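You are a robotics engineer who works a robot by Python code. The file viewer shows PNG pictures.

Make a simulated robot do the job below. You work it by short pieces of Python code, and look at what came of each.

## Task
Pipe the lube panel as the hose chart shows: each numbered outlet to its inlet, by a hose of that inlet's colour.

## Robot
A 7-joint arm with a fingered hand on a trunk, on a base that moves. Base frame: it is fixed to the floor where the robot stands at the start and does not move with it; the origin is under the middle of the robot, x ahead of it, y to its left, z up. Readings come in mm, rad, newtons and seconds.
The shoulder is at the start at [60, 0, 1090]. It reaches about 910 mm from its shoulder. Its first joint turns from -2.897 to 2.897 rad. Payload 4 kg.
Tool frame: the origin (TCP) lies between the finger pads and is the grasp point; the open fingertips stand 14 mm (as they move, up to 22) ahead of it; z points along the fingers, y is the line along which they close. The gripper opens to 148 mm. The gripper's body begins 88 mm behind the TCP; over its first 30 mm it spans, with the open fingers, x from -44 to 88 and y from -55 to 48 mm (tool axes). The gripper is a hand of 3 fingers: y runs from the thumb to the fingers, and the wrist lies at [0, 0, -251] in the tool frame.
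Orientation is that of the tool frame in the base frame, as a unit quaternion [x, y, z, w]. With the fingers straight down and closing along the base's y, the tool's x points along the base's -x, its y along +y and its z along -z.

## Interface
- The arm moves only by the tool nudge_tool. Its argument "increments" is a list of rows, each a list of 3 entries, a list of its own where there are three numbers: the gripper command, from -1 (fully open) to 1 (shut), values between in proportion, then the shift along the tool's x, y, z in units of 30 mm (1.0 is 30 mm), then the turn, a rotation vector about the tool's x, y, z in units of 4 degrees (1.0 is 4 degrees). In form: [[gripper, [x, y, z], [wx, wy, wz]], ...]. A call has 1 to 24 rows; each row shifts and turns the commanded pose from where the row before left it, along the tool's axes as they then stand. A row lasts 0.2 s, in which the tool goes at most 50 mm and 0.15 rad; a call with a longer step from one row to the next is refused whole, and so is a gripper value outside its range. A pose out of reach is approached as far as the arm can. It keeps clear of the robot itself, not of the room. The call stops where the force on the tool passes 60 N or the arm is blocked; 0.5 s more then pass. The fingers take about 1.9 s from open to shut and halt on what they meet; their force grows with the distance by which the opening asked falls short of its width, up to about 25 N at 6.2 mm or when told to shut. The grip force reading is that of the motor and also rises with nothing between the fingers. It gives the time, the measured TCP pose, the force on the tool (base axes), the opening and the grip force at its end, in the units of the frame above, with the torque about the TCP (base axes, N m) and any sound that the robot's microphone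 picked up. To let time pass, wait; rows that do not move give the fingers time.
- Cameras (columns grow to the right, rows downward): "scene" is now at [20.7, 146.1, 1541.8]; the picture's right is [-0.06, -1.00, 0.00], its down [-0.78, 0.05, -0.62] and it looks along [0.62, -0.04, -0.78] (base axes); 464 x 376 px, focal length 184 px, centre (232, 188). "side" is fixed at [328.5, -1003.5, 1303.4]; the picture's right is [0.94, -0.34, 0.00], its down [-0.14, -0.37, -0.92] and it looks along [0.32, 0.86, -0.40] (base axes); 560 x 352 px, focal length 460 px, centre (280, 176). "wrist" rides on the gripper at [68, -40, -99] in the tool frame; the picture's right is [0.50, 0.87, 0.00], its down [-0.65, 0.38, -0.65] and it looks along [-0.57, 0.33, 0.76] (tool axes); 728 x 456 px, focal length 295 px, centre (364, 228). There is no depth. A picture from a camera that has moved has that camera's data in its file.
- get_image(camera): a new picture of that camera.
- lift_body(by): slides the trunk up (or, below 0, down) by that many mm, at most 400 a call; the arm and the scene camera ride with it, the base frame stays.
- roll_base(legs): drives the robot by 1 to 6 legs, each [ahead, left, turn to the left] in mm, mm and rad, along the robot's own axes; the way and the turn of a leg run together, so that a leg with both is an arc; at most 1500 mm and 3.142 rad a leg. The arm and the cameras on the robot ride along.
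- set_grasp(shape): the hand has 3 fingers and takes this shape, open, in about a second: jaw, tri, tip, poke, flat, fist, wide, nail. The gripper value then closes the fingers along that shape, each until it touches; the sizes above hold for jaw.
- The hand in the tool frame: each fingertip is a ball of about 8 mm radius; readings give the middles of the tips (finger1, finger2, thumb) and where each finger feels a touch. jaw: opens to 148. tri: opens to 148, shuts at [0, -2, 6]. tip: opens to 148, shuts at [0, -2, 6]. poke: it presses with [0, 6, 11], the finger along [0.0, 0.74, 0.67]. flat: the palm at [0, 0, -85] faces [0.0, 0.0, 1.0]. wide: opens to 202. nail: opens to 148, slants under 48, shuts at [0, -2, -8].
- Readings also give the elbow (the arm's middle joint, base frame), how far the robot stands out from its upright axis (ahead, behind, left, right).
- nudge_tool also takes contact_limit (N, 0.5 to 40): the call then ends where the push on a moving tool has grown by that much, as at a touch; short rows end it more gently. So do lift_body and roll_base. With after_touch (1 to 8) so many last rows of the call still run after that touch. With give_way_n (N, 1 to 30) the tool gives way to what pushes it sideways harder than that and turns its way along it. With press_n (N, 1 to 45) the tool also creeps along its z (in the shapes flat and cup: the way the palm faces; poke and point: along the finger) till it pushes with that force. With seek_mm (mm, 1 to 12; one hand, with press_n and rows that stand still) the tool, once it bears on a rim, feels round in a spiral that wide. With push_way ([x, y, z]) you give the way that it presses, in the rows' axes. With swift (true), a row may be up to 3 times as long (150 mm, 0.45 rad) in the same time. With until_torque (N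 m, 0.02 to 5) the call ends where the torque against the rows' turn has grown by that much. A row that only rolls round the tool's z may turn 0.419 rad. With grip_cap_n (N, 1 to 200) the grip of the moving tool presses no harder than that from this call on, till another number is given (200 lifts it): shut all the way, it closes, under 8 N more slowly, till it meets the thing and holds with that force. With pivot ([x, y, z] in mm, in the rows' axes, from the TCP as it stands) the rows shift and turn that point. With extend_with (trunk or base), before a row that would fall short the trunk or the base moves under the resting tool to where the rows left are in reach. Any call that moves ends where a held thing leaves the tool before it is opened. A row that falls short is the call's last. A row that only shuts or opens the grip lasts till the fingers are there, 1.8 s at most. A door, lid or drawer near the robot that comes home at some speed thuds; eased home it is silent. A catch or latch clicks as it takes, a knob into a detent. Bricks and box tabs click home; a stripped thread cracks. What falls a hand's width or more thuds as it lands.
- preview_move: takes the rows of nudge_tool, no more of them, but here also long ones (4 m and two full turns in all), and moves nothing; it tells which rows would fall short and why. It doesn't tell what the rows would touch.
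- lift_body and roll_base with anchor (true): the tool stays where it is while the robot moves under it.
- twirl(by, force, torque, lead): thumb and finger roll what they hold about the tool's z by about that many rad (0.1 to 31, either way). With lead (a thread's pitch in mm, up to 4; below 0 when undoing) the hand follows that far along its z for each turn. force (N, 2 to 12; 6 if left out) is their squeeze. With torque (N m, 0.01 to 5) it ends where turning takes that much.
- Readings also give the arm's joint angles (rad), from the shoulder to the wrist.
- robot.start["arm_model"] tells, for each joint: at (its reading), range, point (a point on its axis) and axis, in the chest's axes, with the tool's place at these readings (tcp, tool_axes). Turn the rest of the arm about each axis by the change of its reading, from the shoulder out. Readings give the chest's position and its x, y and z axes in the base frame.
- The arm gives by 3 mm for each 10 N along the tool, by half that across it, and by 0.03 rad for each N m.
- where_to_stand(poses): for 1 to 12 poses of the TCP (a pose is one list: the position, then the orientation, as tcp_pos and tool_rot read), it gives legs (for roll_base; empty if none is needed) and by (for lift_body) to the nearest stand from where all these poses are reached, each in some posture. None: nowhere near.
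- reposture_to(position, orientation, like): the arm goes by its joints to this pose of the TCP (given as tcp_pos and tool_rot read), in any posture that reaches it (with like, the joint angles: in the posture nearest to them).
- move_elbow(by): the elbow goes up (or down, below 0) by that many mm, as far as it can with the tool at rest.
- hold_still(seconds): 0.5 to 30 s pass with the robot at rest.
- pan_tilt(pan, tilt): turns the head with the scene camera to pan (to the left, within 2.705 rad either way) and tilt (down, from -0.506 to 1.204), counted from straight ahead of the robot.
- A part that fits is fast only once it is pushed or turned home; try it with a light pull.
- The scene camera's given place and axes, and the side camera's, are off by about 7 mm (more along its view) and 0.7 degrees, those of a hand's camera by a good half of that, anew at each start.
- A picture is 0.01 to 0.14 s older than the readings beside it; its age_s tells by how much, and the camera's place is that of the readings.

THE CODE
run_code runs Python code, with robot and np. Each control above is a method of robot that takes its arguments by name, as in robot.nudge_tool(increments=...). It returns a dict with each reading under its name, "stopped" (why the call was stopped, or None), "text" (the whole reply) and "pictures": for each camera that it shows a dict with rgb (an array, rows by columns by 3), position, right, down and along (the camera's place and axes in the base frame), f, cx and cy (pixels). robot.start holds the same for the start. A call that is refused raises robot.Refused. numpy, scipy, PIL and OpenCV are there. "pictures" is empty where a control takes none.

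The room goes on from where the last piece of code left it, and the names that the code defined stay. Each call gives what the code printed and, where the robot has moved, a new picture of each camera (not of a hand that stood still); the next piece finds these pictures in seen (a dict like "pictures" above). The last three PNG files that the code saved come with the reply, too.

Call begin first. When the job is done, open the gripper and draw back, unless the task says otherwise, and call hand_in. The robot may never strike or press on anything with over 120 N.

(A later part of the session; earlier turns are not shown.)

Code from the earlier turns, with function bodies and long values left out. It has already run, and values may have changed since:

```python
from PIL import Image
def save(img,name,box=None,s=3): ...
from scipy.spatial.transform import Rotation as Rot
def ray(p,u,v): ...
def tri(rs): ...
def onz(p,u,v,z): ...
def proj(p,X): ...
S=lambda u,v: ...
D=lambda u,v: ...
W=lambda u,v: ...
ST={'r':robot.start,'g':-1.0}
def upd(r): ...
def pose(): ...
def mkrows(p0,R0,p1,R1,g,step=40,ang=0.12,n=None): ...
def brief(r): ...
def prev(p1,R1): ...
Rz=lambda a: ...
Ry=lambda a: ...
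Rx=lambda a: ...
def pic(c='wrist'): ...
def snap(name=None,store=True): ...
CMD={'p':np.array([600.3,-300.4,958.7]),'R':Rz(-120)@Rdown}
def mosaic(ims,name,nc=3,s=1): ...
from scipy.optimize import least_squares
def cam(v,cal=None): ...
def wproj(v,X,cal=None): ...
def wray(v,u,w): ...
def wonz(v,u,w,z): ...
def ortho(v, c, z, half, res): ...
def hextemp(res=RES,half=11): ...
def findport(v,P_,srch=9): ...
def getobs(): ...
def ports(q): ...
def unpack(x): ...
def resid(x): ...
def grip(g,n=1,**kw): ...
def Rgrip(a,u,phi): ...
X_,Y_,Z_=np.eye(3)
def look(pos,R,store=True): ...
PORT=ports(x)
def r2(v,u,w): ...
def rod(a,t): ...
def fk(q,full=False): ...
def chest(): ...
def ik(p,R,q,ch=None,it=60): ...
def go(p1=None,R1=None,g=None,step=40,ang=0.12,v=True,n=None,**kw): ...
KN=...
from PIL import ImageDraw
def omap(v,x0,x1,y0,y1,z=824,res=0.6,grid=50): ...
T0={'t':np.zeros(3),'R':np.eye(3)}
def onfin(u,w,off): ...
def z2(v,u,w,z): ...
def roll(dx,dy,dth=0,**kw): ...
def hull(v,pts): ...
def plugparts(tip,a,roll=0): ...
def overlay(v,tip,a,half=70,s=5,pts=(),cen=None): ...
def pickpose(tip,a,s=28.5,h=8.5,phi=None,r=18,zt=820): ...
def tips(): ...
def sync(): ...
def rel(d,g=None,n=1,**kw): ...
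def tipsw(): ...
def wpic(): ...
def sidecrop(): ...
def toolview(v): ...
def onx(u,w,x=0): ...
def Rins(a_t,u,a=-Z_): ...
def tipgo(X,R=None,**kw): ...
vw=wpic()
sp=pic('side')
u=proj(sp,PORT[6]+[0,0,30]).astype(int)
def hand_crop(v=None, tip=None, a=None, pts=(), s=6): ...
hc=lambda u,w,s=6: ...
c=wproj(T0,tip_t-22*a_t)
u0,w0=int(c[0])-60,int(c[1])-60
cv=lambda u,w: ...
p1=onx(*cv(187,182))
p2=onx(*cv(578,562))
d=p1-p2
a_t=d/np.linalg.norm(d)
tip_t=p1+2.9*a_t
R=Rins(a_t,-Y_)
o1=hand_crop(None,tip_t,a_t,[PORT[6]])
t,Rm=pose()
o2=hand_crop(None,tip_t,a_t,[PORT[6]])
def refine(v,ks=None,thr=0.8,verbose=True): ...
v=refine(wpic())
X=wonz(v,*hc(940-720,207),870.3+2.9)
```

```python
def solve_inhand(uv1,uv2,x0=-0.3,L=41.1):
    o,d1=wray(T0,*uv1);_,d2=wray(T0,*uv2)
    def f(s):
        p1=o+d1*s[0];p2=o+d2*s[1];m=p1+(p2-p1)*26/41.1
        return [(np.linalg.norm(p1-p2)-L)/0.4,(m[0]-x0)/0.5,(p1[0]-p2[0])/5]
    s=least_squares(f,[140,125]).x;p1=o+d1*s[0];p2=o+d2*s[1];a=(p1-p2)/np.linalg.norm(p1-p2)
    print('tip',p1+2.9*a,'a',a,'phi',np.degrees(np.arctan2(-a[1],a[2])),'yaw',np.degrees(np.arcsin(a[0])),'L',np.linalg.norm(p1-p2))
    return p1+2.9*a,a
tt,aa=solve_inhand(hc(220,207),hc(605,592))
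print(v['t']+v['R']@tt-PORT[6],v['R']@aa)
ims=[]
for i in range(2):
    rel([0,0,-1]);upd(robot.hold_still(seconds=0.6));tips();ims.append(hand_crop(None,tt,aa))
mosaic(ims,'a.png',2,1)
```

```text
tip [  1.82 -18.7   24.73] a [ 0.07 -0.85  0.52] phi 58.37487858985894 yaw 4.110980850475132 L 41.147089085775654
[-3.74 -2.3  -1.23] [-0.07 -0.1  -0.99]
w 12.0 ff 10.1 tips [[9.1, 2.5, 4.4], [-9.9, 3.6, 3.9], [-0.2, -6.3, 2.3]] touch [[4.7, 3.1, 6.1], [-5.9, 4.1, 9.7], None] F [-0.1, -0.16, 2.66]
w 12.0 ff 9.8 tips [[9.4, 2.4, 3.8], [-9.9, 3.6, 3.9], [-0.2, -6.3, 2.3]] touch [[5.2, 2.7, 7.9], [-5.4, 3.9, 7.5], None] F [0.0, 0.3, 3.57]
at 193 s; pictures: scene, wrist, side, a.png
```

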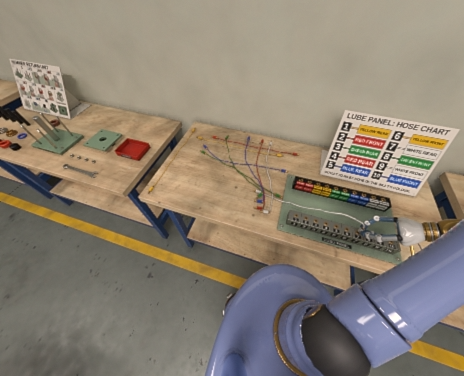

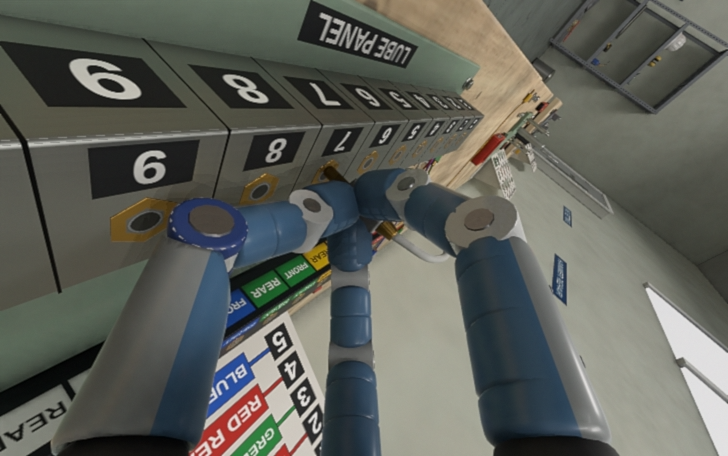

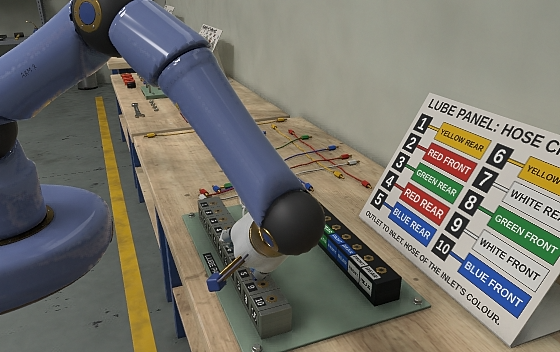

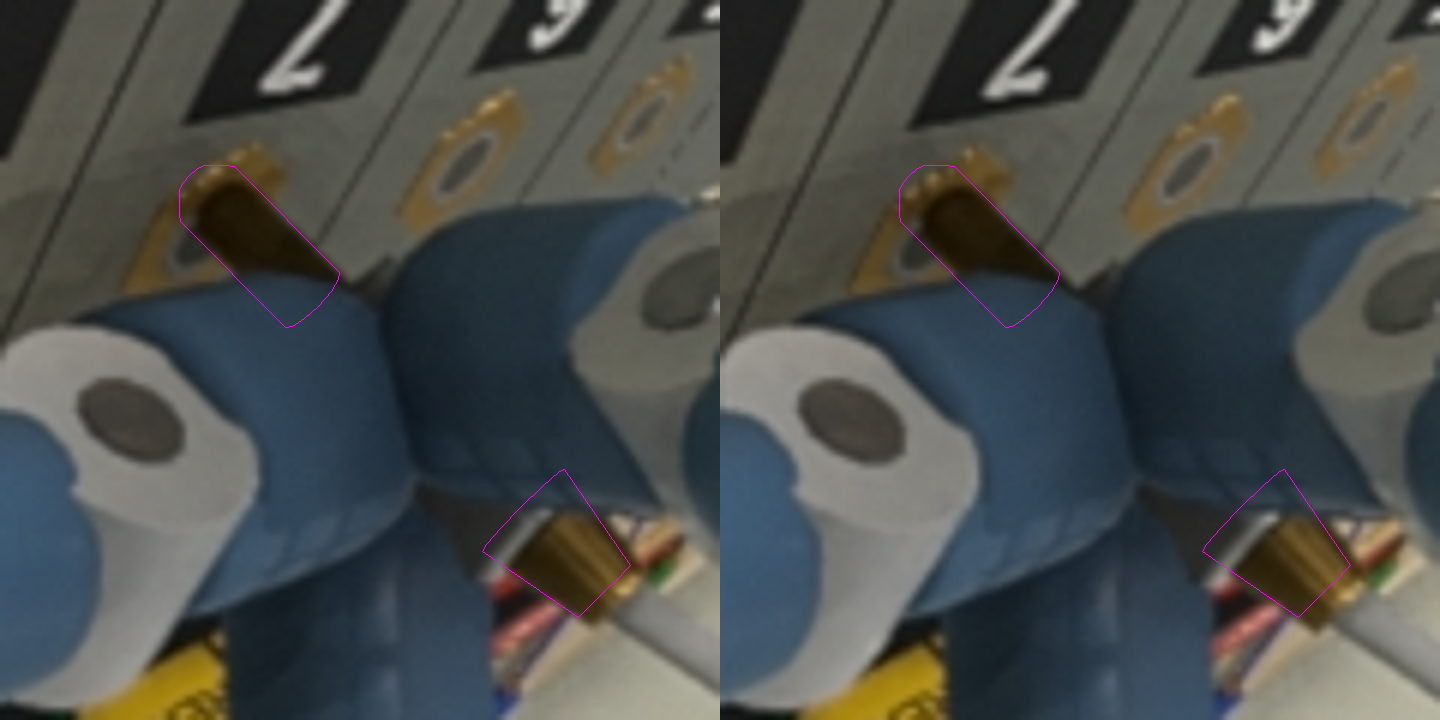

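```python
def hold(s=0.5): return upd(robot.hold_still(seconds=s))
rel([0,0,5],n=2);rel([4,2.6,0],n=2);hold();ims=[hand_crop(None,tt,aa)]
r=rel([0,0,-9],n=6,contact_limit=3,v=True);hold();tips();ims.append(hand_crop(None,tt,aa))
mosaic(ims,'a.png',2,1)
```

```text
t 196.1 p [508.7, -377.2, 897.6] F [-0.1, -0.2, 1.7] w 12.1 ff 10.0 stop stopped in row 4: the force on the tool changed by as much as was asked; the commanded pose now lies on the row's line, as far along as the tool got
   err [-1.02 -0.5   6.09] [-0.5 -0.2 -0.1]
   >> touch: [[4.8, 2.9, 6.7], [-5.5, 4.0, 6.7], -]
   >> stopped in row 4: the force on the tool changed by as much as was asked; the commanded pose now lies on the row's line, as far along as the tool got
w 12.1 ff 9.6 tips [[8.7, 3.4, 3.6], [-9.7, 2.7, 4.0], [-0.2, -6.3, 2.3]] touch [[5.4, 3.7, 7.0], [-6.4, 3.1, 7.1], None] F [0.11, -0.12, 1.22]
at 197 s; pictures: scene, wrist, side, a.png
```

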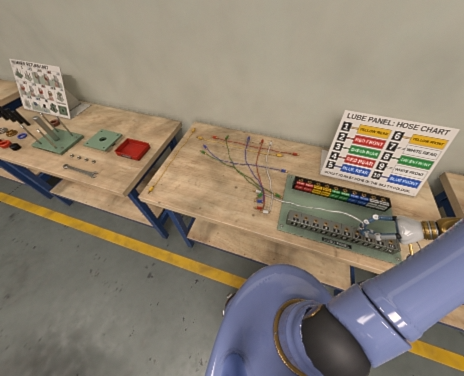

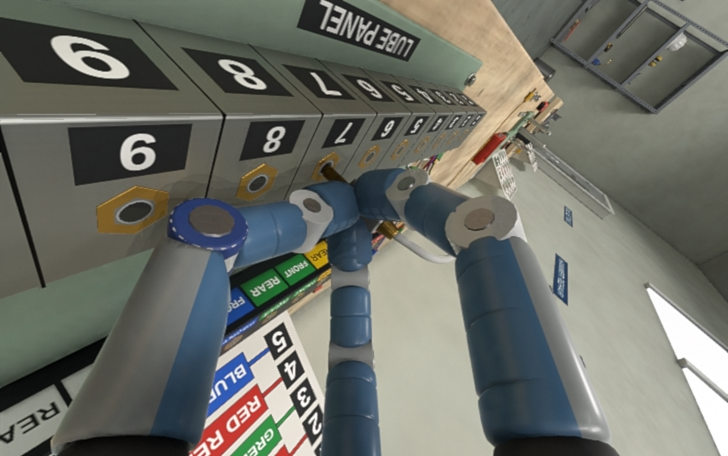

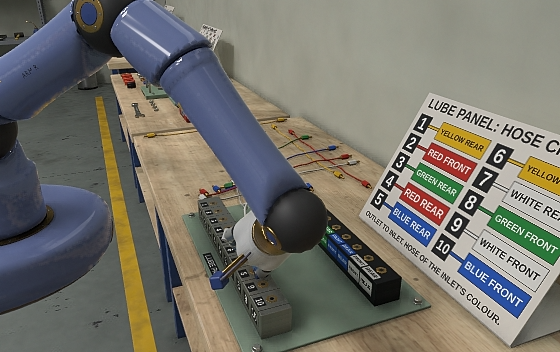

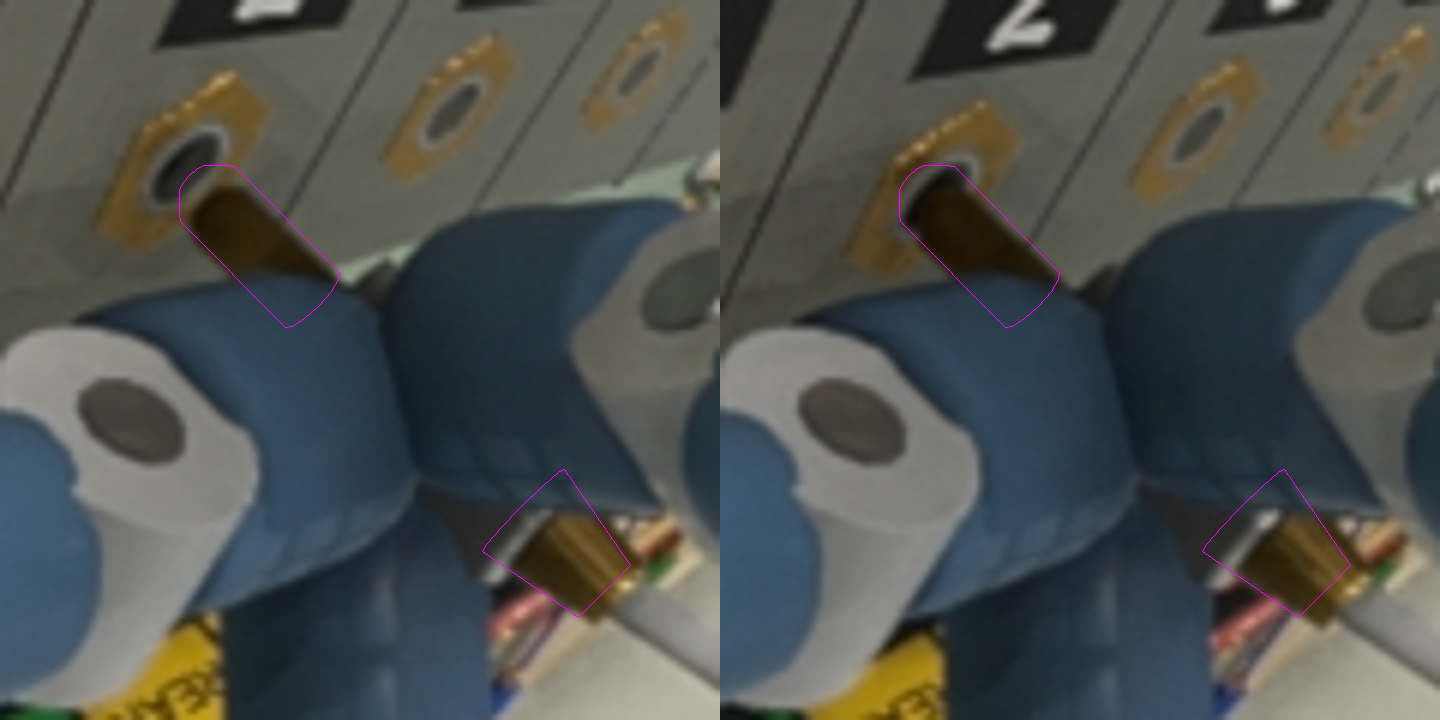

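```python
grip(1,4,grip_cap_n=20);tips();ims=[hand_crop(None,tt,aa,s=4)]
for i in range(5):
    rel([0,0,-1]);hold(0.6);tips();print(pose()[0]);ims.append(hand_crop(None,tt,aa,s=4))
    if ST['r']['mean force'][2]>8:break
mosaic(ims,'a.png',3,1)
```

```text
w 12.2 ff 20.0 tips [[8.8, 2.1, 3.6], [-10.6, 2.2, 4.4], [0.8, -5.7, 0.6]] touch [[5.2, 2.7, 7.5], [-5.5, 3.8, 8.8], None] F [-0.09, -0.36, 1.39]
w 12.2 ff 20.0 tips [[8.8, 2.1, 3.6], [-10.6, 2.2, 4.4], [-0.5, -3.5, 2.1]] touch [[5.3, 3.1, 8.1], [-6.9, 3.2, 8.5], None] F [0.25, 0.31, 2.06]
[ 508.7 -377.1  897.7]
w 12.1 ff 19.8 tips [[8.8, 2.1, 3.6], [-10.6, 2.2, 4.4], [0.4, -4.2, 0.5]] touch [[5.2, 3.8, 8.1], [-6.0, 4.1, 8.7], None] F [0.06, 0.11, 4.09]
[ 508.6 -377.2  897.5]
w 12.1 ff 19.5 tips [[9.6, 3.3, 4.1], [-9.6, 3.1, 3.9], [0.4, -4.2, 0.5]] touch [[4.4, 4.1, 8.3], [-6.0, 3.8, 8.3], None] F [0.04, 0.03, 5.82]
[ 508.4 -375.8  898. ]
w 12.1 ff 19.8 tips [[9.6, 3.3, 4.1], [-9.5, 3.0, 4.4], [0.4, -4.2, 0.5]] touch [[5.0, 4.1, 8.4], [-5.9, 3.3, 8.2], None] F [0.44, -1.06, 8.67]
[ 507.4 -378.8  897.9]
at 201 s; pictures: scene, wrist, side, a.png
```

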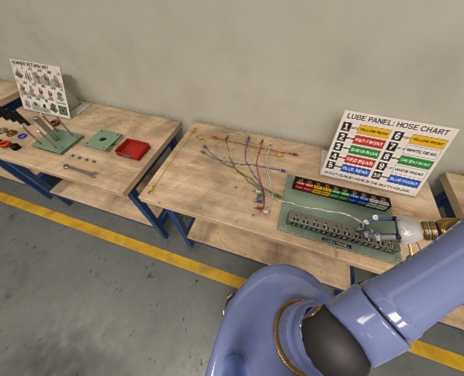

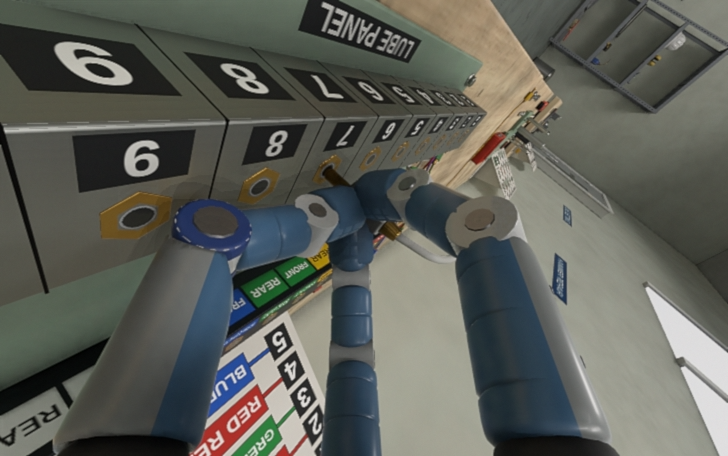

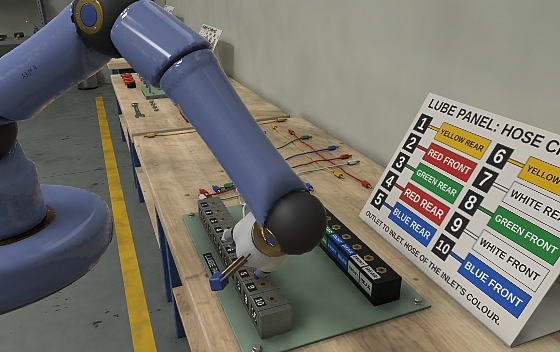

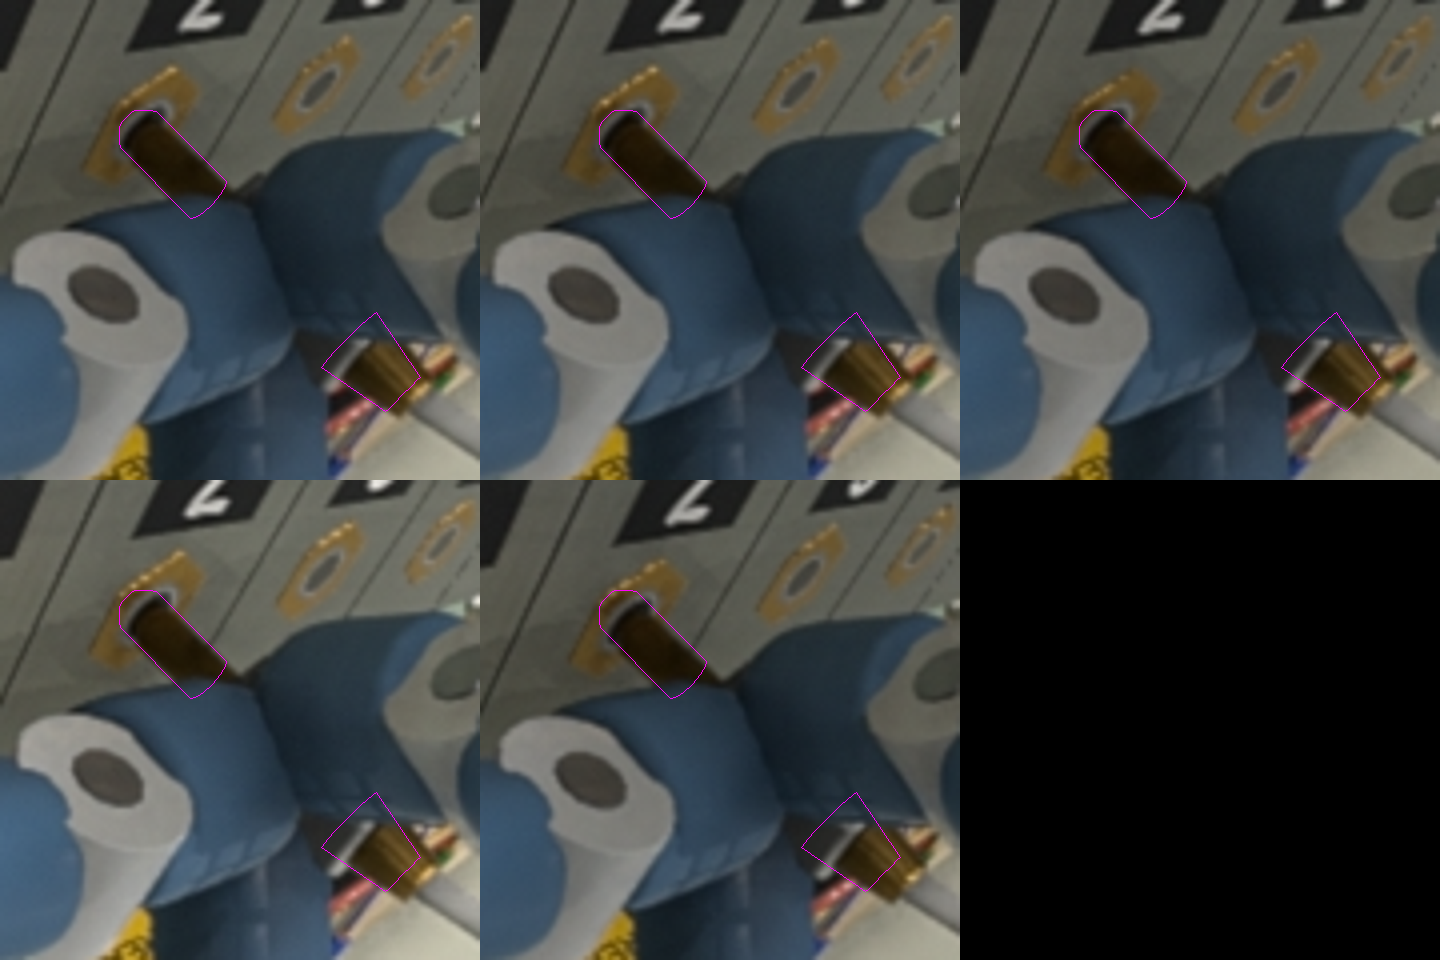

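```python
rel([0,0,7],n=2);rel([-0.8,-1.1,0],n=2);hold();ims=[hand_crop(None,tt,aa,s=4)]
r=rel([0,0,-8],n=8,contact_limit=4,v=True);hold();tips();ims.append(hand_crop(None,tt,aa,s=4))
rel([0,0,-1]);hold(0.6);tips();print(pose()[0]);ims.append(hand_crop(None,tt,aa,s=4))
mosaic(ims,'a.png',3,1)
```

```text
t 204.8 p [506.3, -378.2, 894.5] F [-2.5, -0.3, 1.6] w 12.0 ff 19.7 stop None
   err [-1.6  0.1  1.9] [-0.1   0.21  0.1 ]
   >> touch: [[5.6, 4.4, 7.5], [-6.1, 2.3, 8.0], -]
w 12.0 ff 19.8 tips [[8.5, 3.0, 3.8], [-10.5, 1.7, 4.2], [0.4, -4.2, 0.5]] touch [[4.8, 4.6, 7.4], [-5.9, 3.5, 7.3], None] F [-1.17, -0.7, 1.6]
w 12.3 ff 19.8 tips [[8.5, 3.0, 3.8], [-10.5, 1.7, 4.2], [0.4, -4.2, 0.5]] touch [[4.7, 4.4, 8.2], [-5.8, 3.4, 8.4], None] F [-0.52, -0.19, 3.26]
[ 506.3 -378.1  894.6]
at 207 s; pictures: scene, wrist, side, a.png
```

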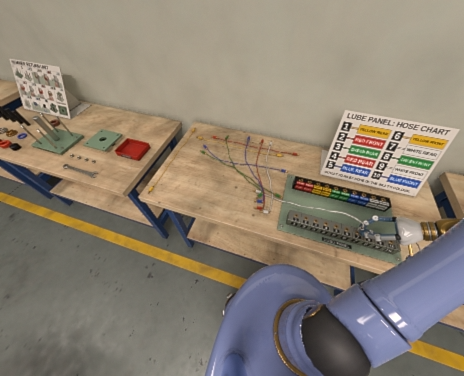

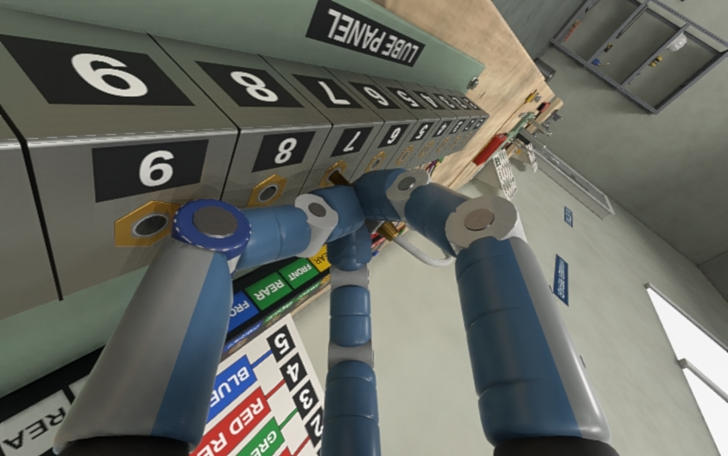

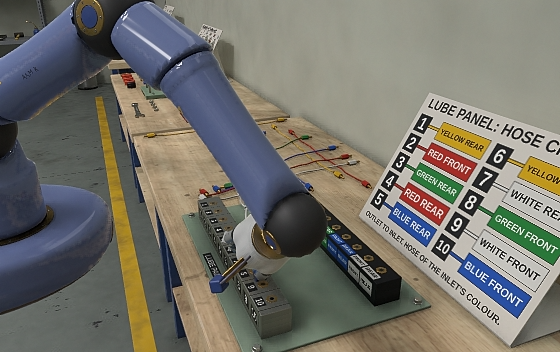

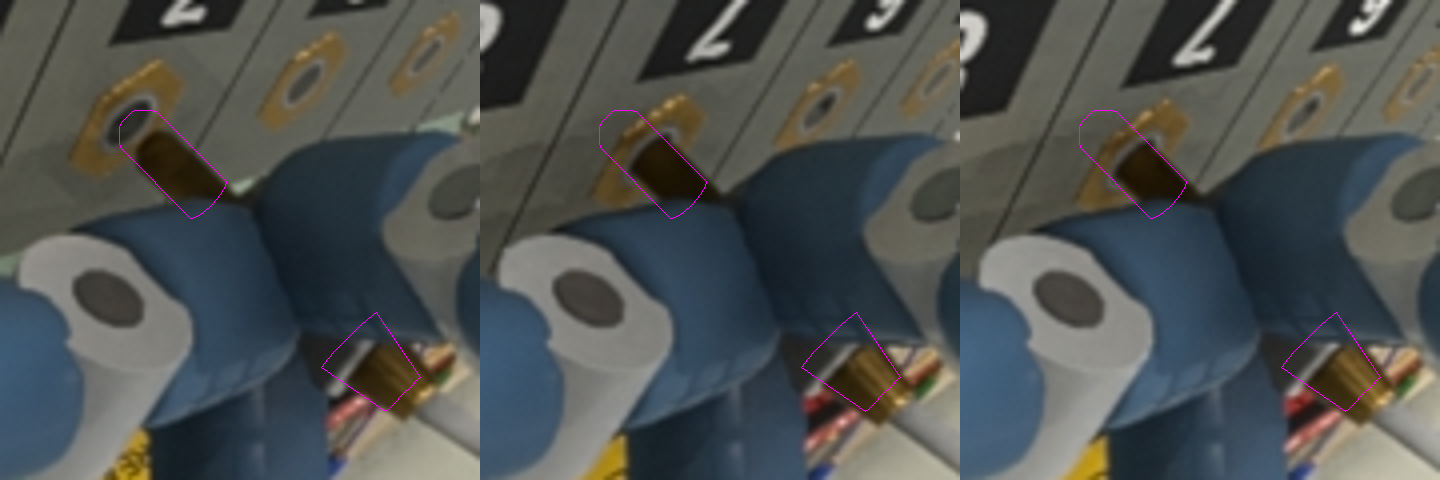

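```python
rel([-1.5,-2.2,0],n=2);hold();tips();ims=[hand_crop(None,s=3)]
for i in range(7):
    r=rel([0,0,-1.5]);tx=[l for l in r['text'].split('\n') if l.split(':')[0] not in KN+['touch']];hold(0.5);tips();print(pose()[0],CMD['p'],tx);ims.append(hand_crop(None,s=3))
    if ST['r']['mean force'][2]>10:break
mosaic(ims,'a.png',4,1)
```

```text
w 12.3 ff 20.1 tips [[8.5, 3.0, 3.8], [-10.5, 1.7, 4.2], [0.4, -4.2, 0.5]] touch [[5.2, 3.9, 9.1], [-5.8, 3.1, 7.9], None] F [0.86, 1.12, 3.07]
w 12.3 ff 19.8 tips [[8.5, 3.0, 3.8], [-10.5, 1.7, 4.2], [0.4, -4.2, 0.5]] touch [[5.2, 3.6, 8.4], [-5.9, 2.9, 6.9], None] F [0.23, 1.04, 3.05]
[ 505.2 -378.6  893.1] [ 506.4 -380.5  890.1] []
w 12.2 ff 19.9 tips [[8.5, 3.0, 3.8], [-10.5, 1.7, 4.2], [0.4, -4.2, 0.5]] touch [[5.1, 3.9, 7.7], [-6.3, 3.0, 7.0], [0.3, -50.2, -32.8]] F [-0.13, 1.41, 3.14]
[ 506.3 -378.4  891.4] [ 506.4 -380.5  888.6] []
w 12.1 ff 20.2 tips [[8.5, 3.0, 3.8], [-10.5, 1.7, 4.2], [0.4, -4.2, 0.5]] touch [[4.9, 3.5, 7.9], [-6.4, 2.3, 6.9], [0.4, -51.1, -33.3]] F [1.87, 1.34, 6.17]
[ 506.1 -378.5  890.9] [ 506.4 -380.5  887.1] []
w 11.8 ff 20.9 tips [[8.5, 3.0, 3.8], [-10.5, 1.7, 4.2], [-0.1, -2.4, -0.2]] touch [[5.4, 4.5, 8.3], [-5.7, 4.2, 8.4], [-0.2, -51.1, -34.1]] F [0.09, 2.69, 10.2]
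[ 506.9 -379.9  889.9] [ 506.4 -380.5  885.6] []
at 212 s; pictures: scene, wrist, side, a.png
```

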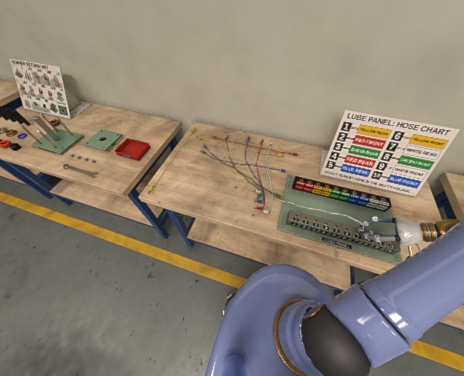

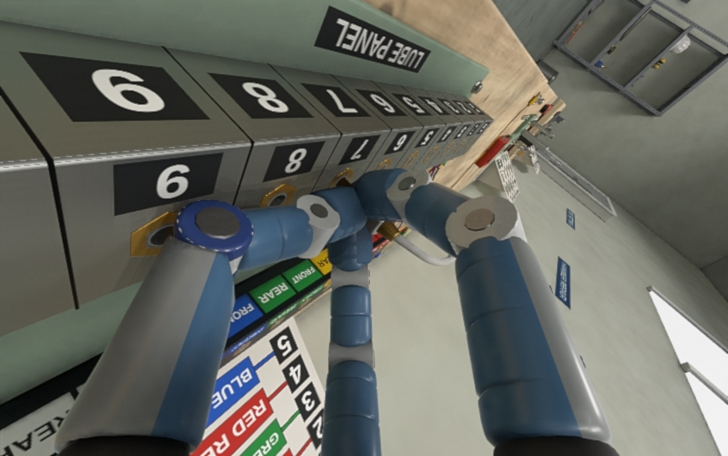

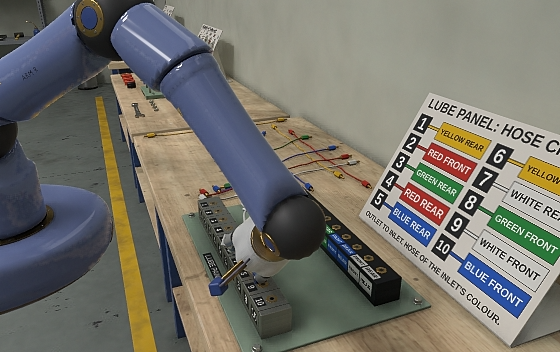

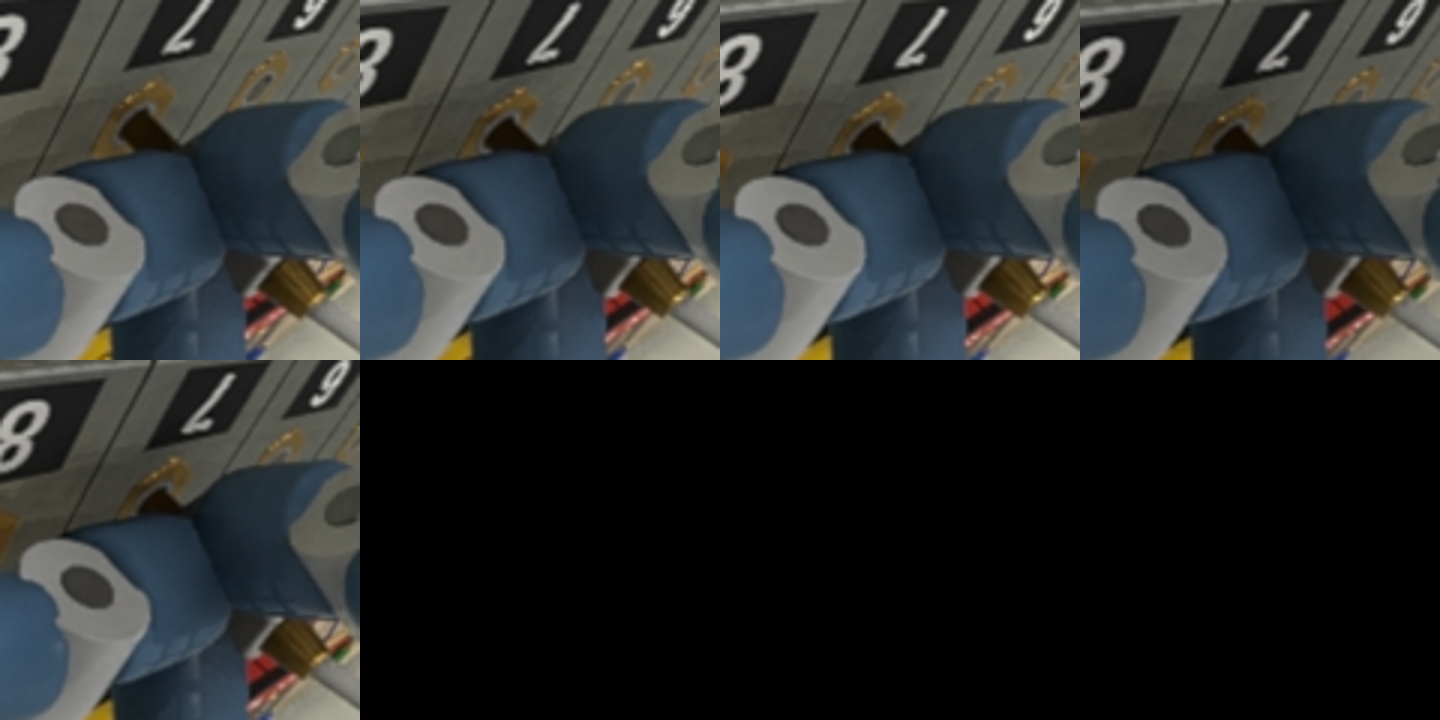

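```python
PIN=np.array([0,3.8,8.])
def pivot(Rw,pt=PIN,d=(0,0,0),n=4,**kw):
    p0,R0=CMD['p'].copy(),CMD['R'].copy();c=p0+R0@pt;rv=Rot.from_matrix(Rw).as_rotvec();rows=[];pp,RR=p0,R0
    for i in range(1,n+1):
        R1=Rot.from_rotvec(rv*i/n).as_matrix()@R0;p1=c+np.array(d)*i/n-R1@pt
        rows+=mkrows(pp,RR,p1,R1,ST['g'],n=1);pp,RR=p1,R1
    r=upd(robot.nudge_tool(increments=rows,**kw))
    if r['stopped'] or 'short' in r['text']: sync();print(extra(r))
    else: CMD['p'],CMD['R']=pp,RR
    return r
def extra(r): return [l for l in r['text'].split('\n') if l.split(':')[0] not in KN+['touch']]
rel([0,0.8,2.5]);ims=[]
for i in range(4):
    pivot(Rx(-6),n=3);hold();tips();ims.append(hand_crop(None,s=3))
mosaic(ims,'a.png',4,1)
```

```text
w 11.9 ff 20.3 tips [[8.5, 3.0, 3.8], [-10.5, 1.7, 4.2], [-0.1, -2.4, -0.2]] touch [[5.0, 3.8, 7.5], [-5.2, 3.3, 8.0], None] F [0.82, 2.1, 2.96]
w 11.9 ff 19.6 tips [[8.5, 3.0, 3.8], [-10.5, 1.7, 4.2], [-0.1, -2.4, -0.2]] touch [[5.2, 4.0, 7.2], [-5.3, 4.5, 8.0], None] F [-0.7, 2.63, 3.23]
w 11.9 ff 19.3 tips [[8.5, 3.0, 3.8], [-10.5, 1.7, 4.2], [-0.1, -2.4, -0.2]] touch [[5.9, 3.5, 8.6], [-5.9, 4.0, 8.5], None] F [0.09, 2.79, 3.18]
w 11.6 ff 19.8 tips [[8.5, 3.0, 3.8], [-10.8, 1.2, 3.6], [-0.1, -2.4, -0.2]] touch [[5.0, 4.5, 8.5], [-5.3, 1.8, 5.2], None] F [-0.87, 1.53, 2.72]
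at 218 s; pictures: scene, wrist, side, a.png
```

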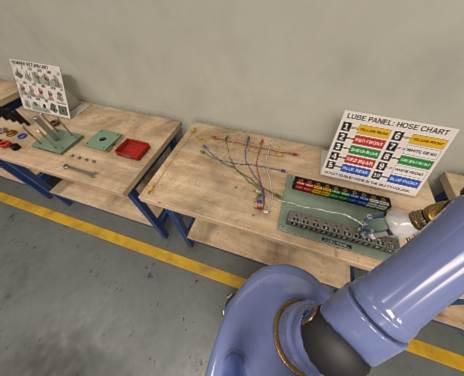

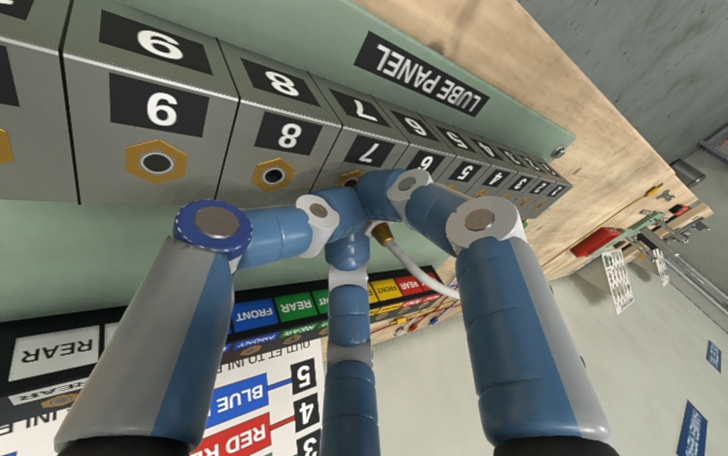

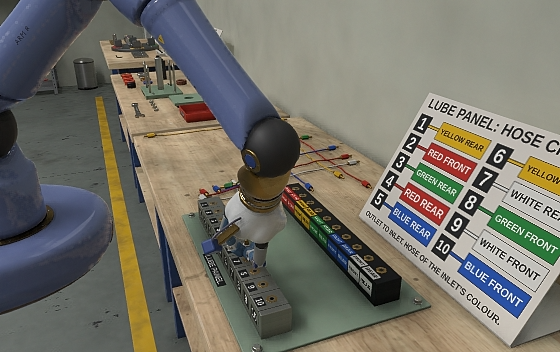

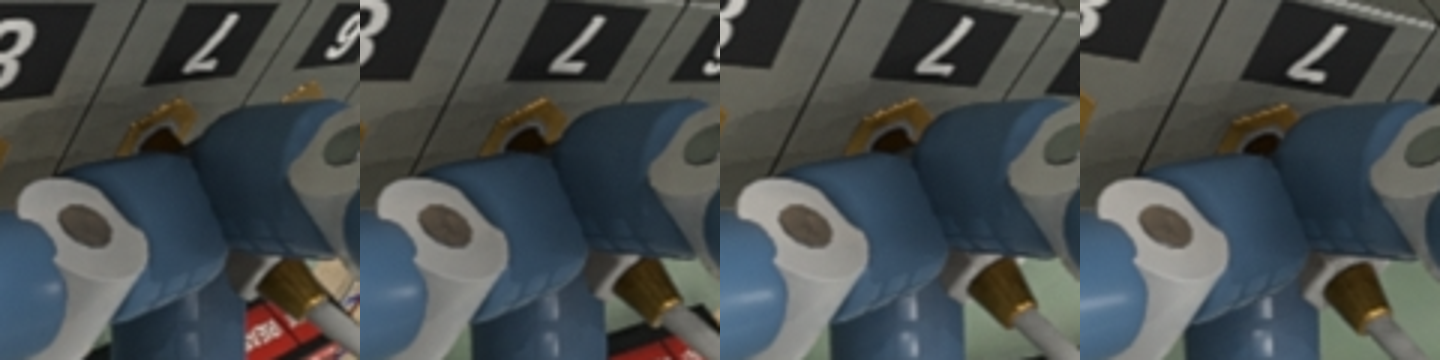

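```python
rel([0,1.2,0]);ims=[]
for i in range(8):
    r=rel([0,0,-1.5]);tx=extra(r);r=hold(0.5);tips();print(pose()[0],CMD['p'],tx,extra(r));ims.append(hand_crop(None,s=3))
    if ST['r']['mean force'][2]>13:break
mosaic(ims,'a.png',4,1)
```

```text
w 11.8 ff 19.8 tips [[8.5, 3.0, 3.8], [-10.8, 1.2, 3.6], [-0.1, -2.4, -0.2]] touch [[5.5, 4.1, 7.6], None, None] F [-1.2, -0.54, 5.47]
[ 505.9 -376.4  892.5] [ 506.4  -377.01  889.97] [] []
w 11.8 ff 19.8 tips [[8.5, 3.0, 3.8], [-10.8, 1.2, 3.6], [-0.1, -2.4, -0.2]] touch [[5.2, 4.1, 7.9], None, None] F [-0.81, -1.45, 7.89]
[ 505.6 -376.4  892.2] [ 506.4  -377.01  888.47] [] []
w 11.9 ff 19.8 tips [[8.5, 3.0, 3.8], [-10.3, 0.1, 2.4], [-0.1, -2.4, -0.2]] touch [[4.6, 4.6, 8.7], None, None] F [-1.51, -2.19, 9.47]
[ 505.2 -376.9  891.5] [ 506.4  -377.01  886.97] [] []
t 221.4 p [505.2, -377.2, 890.9] F [-0.6, -3.4, 10.5] w 11.9 ff 20.1 stop None
   err [-1.2  -0.19  5.43] [0.13 0.06 0.2 ]
   >> touch: [[4.7, 4.7, 8.1], -, -]
w 11.9 ff 19.7 tips [[8.5, 3.0, 3.8], [-10.3, 0.1, 2.4], [-0.1, -2.4, -0.2]] touch [[4.8, 3.7, 8.1], None, None] F [-0.61, -2.16, 9.79]
[ 505.2 -377.2  890.9] [ 505.2 -377.2  890.9] [] []
w 11.9 ff 20.2 tips [[8.5, 3.0, 3.8], [-10.3, 0.1, 2.4], [-0.1, -2.4, -0.2]] touch [[5.0, 4.2, 7.8], None, None] F [-1.84, -3.09, 11.21]
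[ 505.4 -377.8  890.1] [ 505.2 -377.2  889.4] [] []
w 12.3 ff 19.9 tips [[8.5, 3.0, 3.8], [-10.3, 0.1, 2.4], [-0.1, -2.4, -0.2]] touch [[4.8, 4.1, 8.5], None, None] F [-1.15, -3.96, 11.22]
[ 504.1 -376.6  887.5] [ 505.2 -377.2  887.9] [] []
w 12.3 ff 19.7 tips [[8.6, 3.8, 4.0], [-10.1, -0.8, 3.7], [-0.1, -2.4, -0.2]] touch [[5.5, 5.4, 9.6], None, None] F [-2.06, -3.03, 11.78]
[ 503.7 -378.   886.2] [ 505.2 -377.2  886.4] [] []
w 12.3 ff 20.2 tips [[8.6, 3.8, 4.0], [-10.1, -0.8, 3.7], [-0.1, -2.4, -0.2]] touch [[4.6, 4.6, 9.6], None, None] F [-2.65, -2.63, 11.97]
[ 503.7 -377.1  885.4] [ 505.2 -377.2  884.9] [] []
at 226 s; pictures: scene, wrist, side, a.png
```

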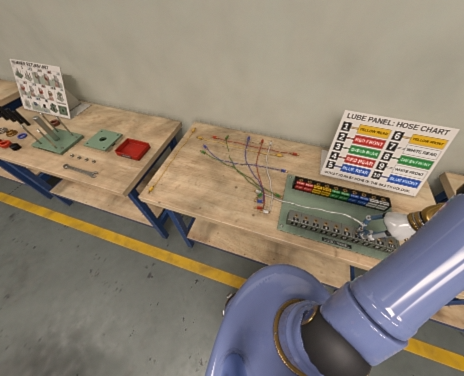

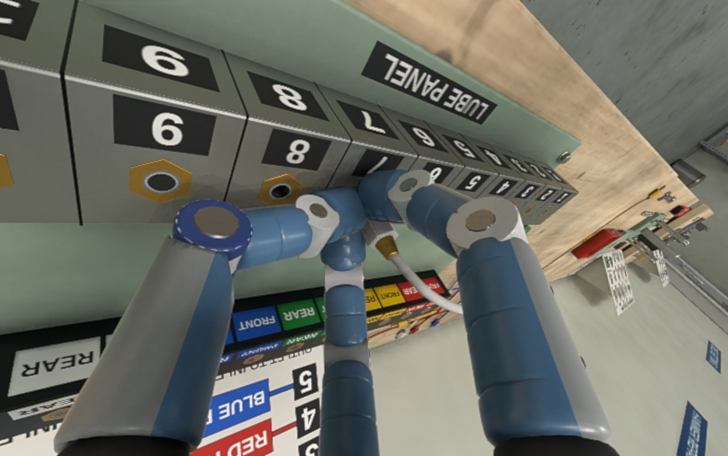

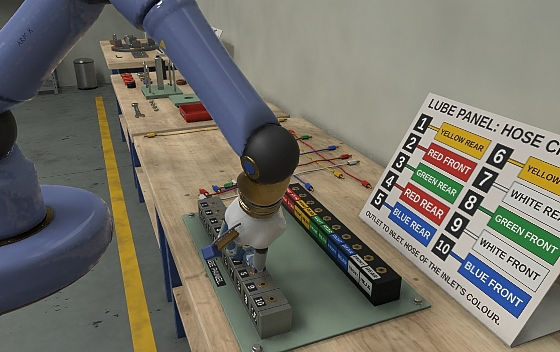

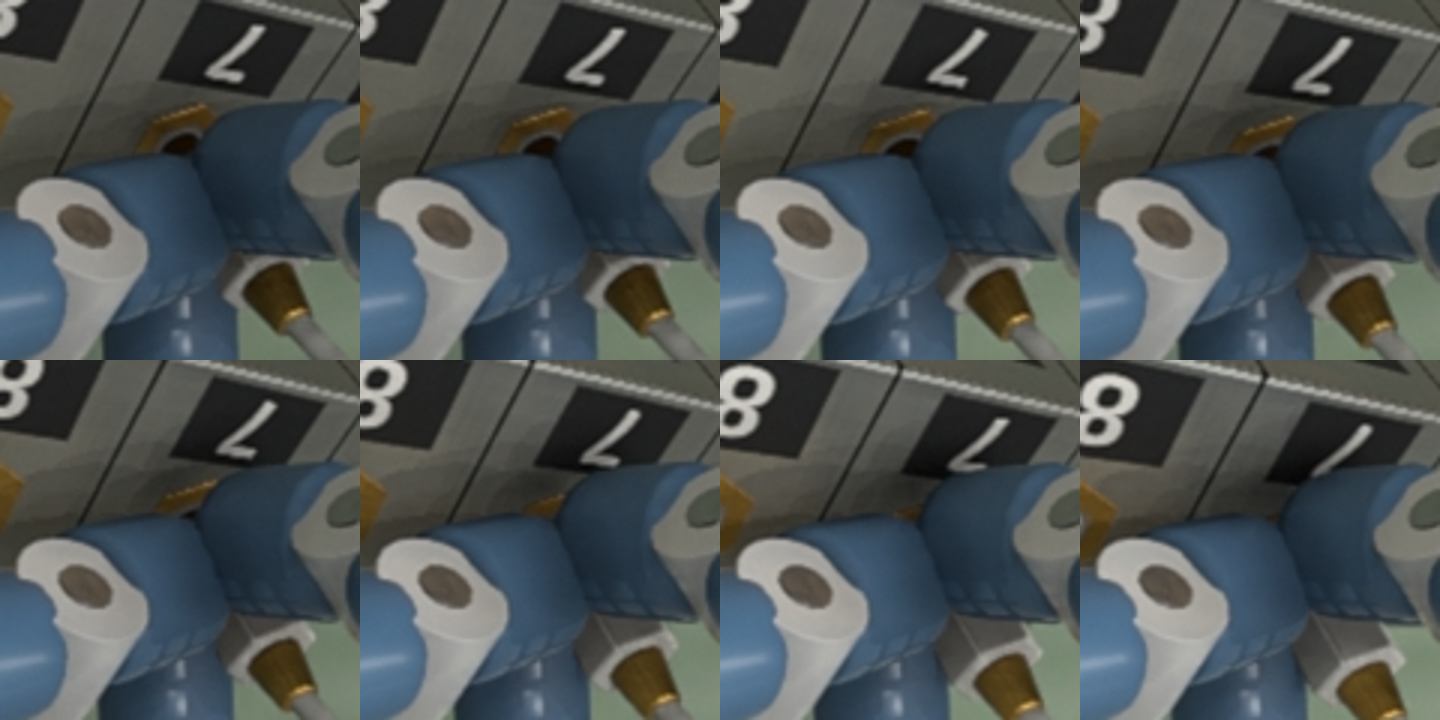

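```python
rel([0.5,1,4],n=2);hold();tips()
grip(0.62,3);tips();sync()
v1=refine(wpic())
p0,R0=pose()
go(p0-R0[:,2]*25+[0,-5,0],v=False,step=10);hold();v2=refine(wpic())
def seatview(v,k,d=0,half=50,s=7): return overlay(v,PORT[k]+[0,0,-13+d],-Z_,half=half,s=s)
mosaic([seatview(v1,6),seatview(v2,6)],'a.png',2,1)
```

```text
w 12.3 ff 19.9 tips [[8.7, 3.5, 3.8], [-9.7, -1.9, 3.7], [-0.1, -2.4, -0.2]] touch [[5.1, 4.0, 7.8], None, None] F [-3.12, -5.08, 2.8]
w 27.8 ff 0.0 tips [[19.1, 11.4, 6.1], [-18.4, 11.1, 6.6], [-0.6, -17.1, 2.5]] touch [None, None, [0.9, -17.5, 12.3]] F [-0.66, 1.38, 6.05]
refine [8] [ 0.75  1.47  0.73 -0.05 -0.03  0.1 ] res 0.01723550848805644
refine [8, 9] [ 0.06  1.42 -0.19  0.11 -0.    0.  ] res 0.016037892368672146
at 231 s; pictures: scene, wrist, side, a.png
```

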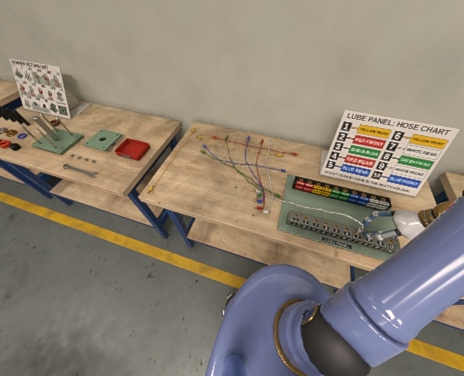

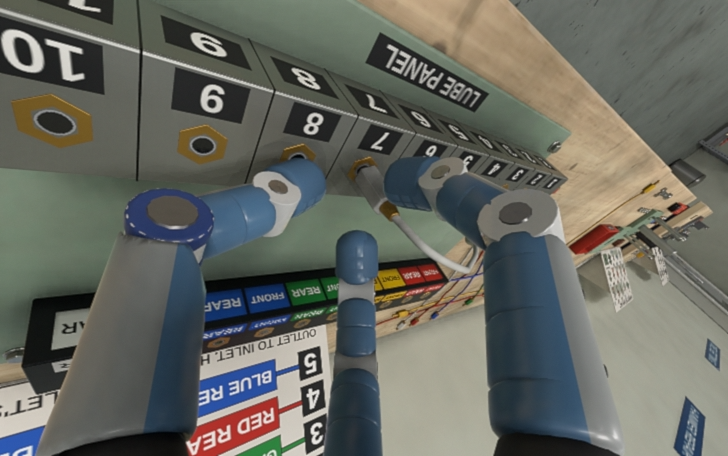

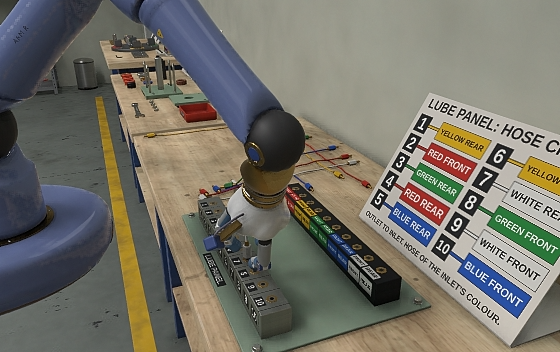

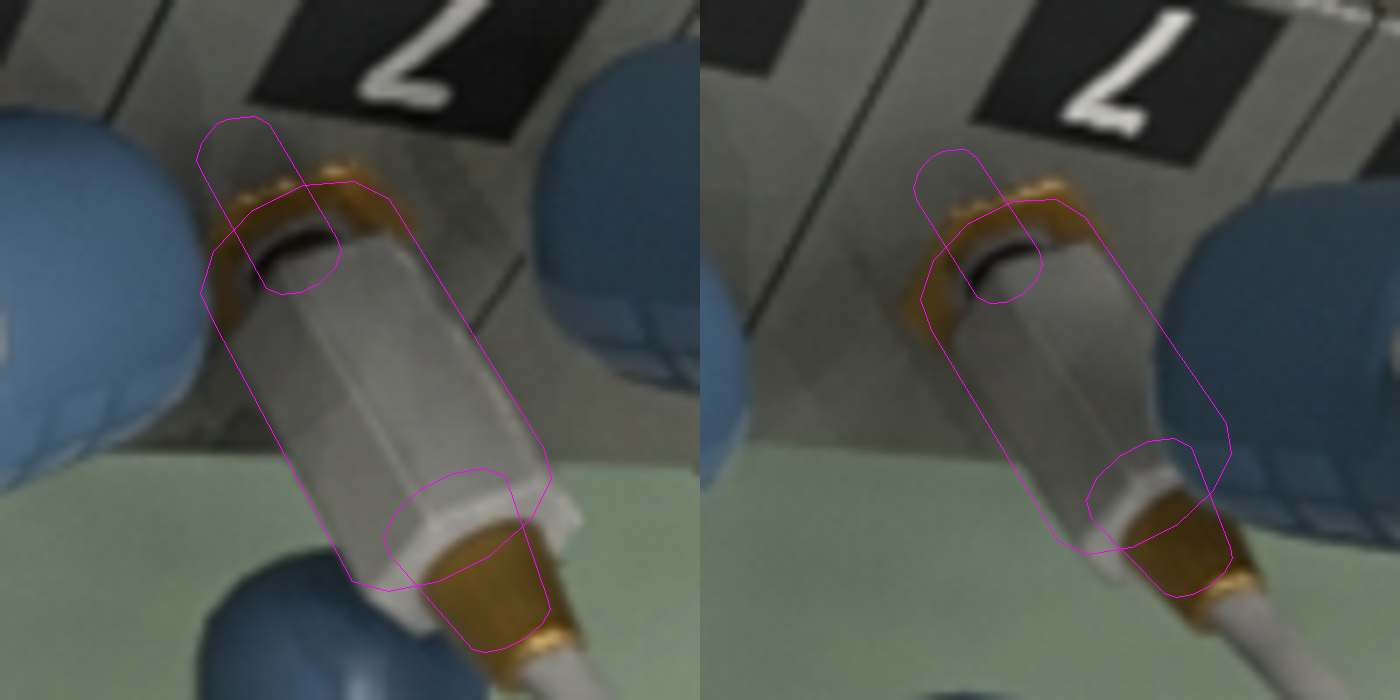

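```python
R=Rgrip(-Z_,-Y_,0)
go(PORT[6]+[0,-3,50],R,v=False,step=10);hold();v=refine(wpic());off=v['t']-CMD['p'];print('off',off)
go(PORT[6]+[0,0,33]-off,R,v=False,step=10);hold();ims=[hand_crop(None,s=3)]
grip(1,4,grip_cap_n=25);tips();ims.append(hand_crop(None,s=3))
for i in range(10):
    r=upd(robot.nudge_tool(increments=[[1,[0,0,1.5/30],[0,0,0]]]));CMD['p']=CMD['p']+[0,0,-1.5];tx=extra(r);r=hold(0.5);tips();print(pose()[0],CMD['p'],tx,extra(r));ims.append(hand_crop(None,s=3))
    if ST['r']['mean force'][2]>25:break
mosaic(ims,'a.png',4,1)
```

```text
refine [7, 8, 9] [ 0.7  -0.23 -0.73  0.13 -0.06  0.2 ] res 0.04163730184302495
off [ 1.48  2.   -3.63]
w 7.8 ff 25.2 tips [[9.8, 6.4, 5.9], [-10.4, 6.1, 6.1], [-0.1, -10.8, 5.7]] touch [[6.6, 4.4, 5.5], [-6.0, 3.9, 7.3], [0.8, -5.2, 6.7]] F [-0.04, 0.17, 0.29]
w 7.8 ff 25.1 tips [[9.8, 6.4, 5.9], [-10.4, 6.1, 6.1], [-0.1, -10.8, 5.7]] touch [[5.4, 3.4, 5.9], [-5.8, 3.5, 5.9], [-0.6, -5.7, 6.7]] F [-0.22, -0.64, 2.44]
[ 505.4 -368.2  902. ] [ 504.24 -369.43  905.44] [] []
w 7.8 ff 25.1 tips [[9.8, 6.4, 5.9], [-10.4, 6.1, 6.1], [-0.1, -10.8, 5.7]] touch [[7.3, 3.3, 5.4], [-5.7, 3.6, 6.1], [0.4, -5.0, 4.6]] F [0.15, -0.42, 5.15]
[ 505.4 -368.3  901.6] [ 504.24 -369.43  903.94] [] []
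w 7.9 ff 24.7 tips [[9.3, 6.1, 5.2], [-10.4, 6.1, 6.1], [-0.1, -10.8, 5.7]] touch [[5.3, 3.2, 5.0], [-6.1, 3.7, 6.1], [-0.2, -5.1, 4.9]] F [-0.24, 0.13, 7.93]
[ 507.  -367.9  901.4] [ 504.24 -369.43  902.44] [] []
w 7.9 ff 25.0 tips [[9.3, 6.1, 5.2], [-10.4, 6.1, 6.1], [-0.1, -10.8, 5.7]] touch [[7.4, 4.2, 5.0], [-5.8, 4.1, 4.2], [-0.8, -5.2, 5.3]] F [-0.14, -0.42, 11.15]
[ 507.1 -367.9  900.9] [ 504.24 -369.43  900.94] [] []
w 7.9 ff 24.6 tips [[9.3, 6.1, 5.2], [-10.4, 6.1, 6.1], [-0.1, -10.8, 5.7]] touch [[7.2, 4.1, 4.9], [-5.9, 4.2, 4.7], [0.4, -4.7, 4.5]] F [-0.44, -0.44, 8.9]
[ 506.2 -368.2  899.6] [ 504.24 -369.43  899.44] [] []
w 8.4 ff 24.8 tips [[9.3, 6.1, 5.2], [-10.4, 6.1, 6.1], [-0.1, -10.8, 5.7]] touch [[6.9, 3.2, 5.5], [-6.0, 3.9, 5.4], [-0.5, -5.4, 5.0]] F [0.06, 0.23, 9.91]
[ 507.  -368.7  897. ] [ 504.24 -369.43  897.94] ['heard: snap'] []
w 8.5 ff 25.1 tips [[9.3, 6.1, 5.2], [-10.4, 6.1, 6.1], [-0.1, -10.8, 5.7]] touch [[6.4, 3.8, 5.1], [-5.9, 4.7, 5.5], [0.2, -5.1, 4.9]] F [0.34, -0.57, 11.63]
[ 506.9 -368.8  896.8] [ 504.24 -369.43  896.44] [] []
w 8.5 ff 25.6 tips [[9.3, 6.1, 5.2], [-10.7, 5.6, 5.0], [-0.1, -10.8, 5.7]] touch [[5.8, 3.8, 4.9], [-5.2, 4.1, 5.4], [-0.2, -5.3, 5.3]] F [0.39, -1.22, 16.77]
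[ 506.1 -367.4  896.3] [ 504.24 -369.43  894.94] [] []
w 8.6 ff 24.6 tips [[9.3, 6.1, 5.2], [-10.7, 5.6, 5.0], [0.8, -9.9, 5.7]] touch [[6.9, 3.9, 5.9], [-5.9, 3.4, 5.6], [0.3, -4.9, 5.1]] F [0.02, -0.12, 19.27]
[ 506.1 -367.7  896. ] [ 504.24 -369.43  893.44] [] []
w 8.7 ff 24.8 tips [[9.3, 6.1, 5.2], [-10.7, 5.6, 5.0], [0.8, -9.9, 5.7]] touch [[6.8, 3.0, 5.6], [-6.6, 4.4, 5.7], [0.4, -5.6, 4.9]] F [0.37, -1.1, 21.96]
[ 506.1 -367.7  895.8] [ 504.24 -369.43  891.94] [] []
at 245 s; pictures: scene, wrist, side, a.png
```

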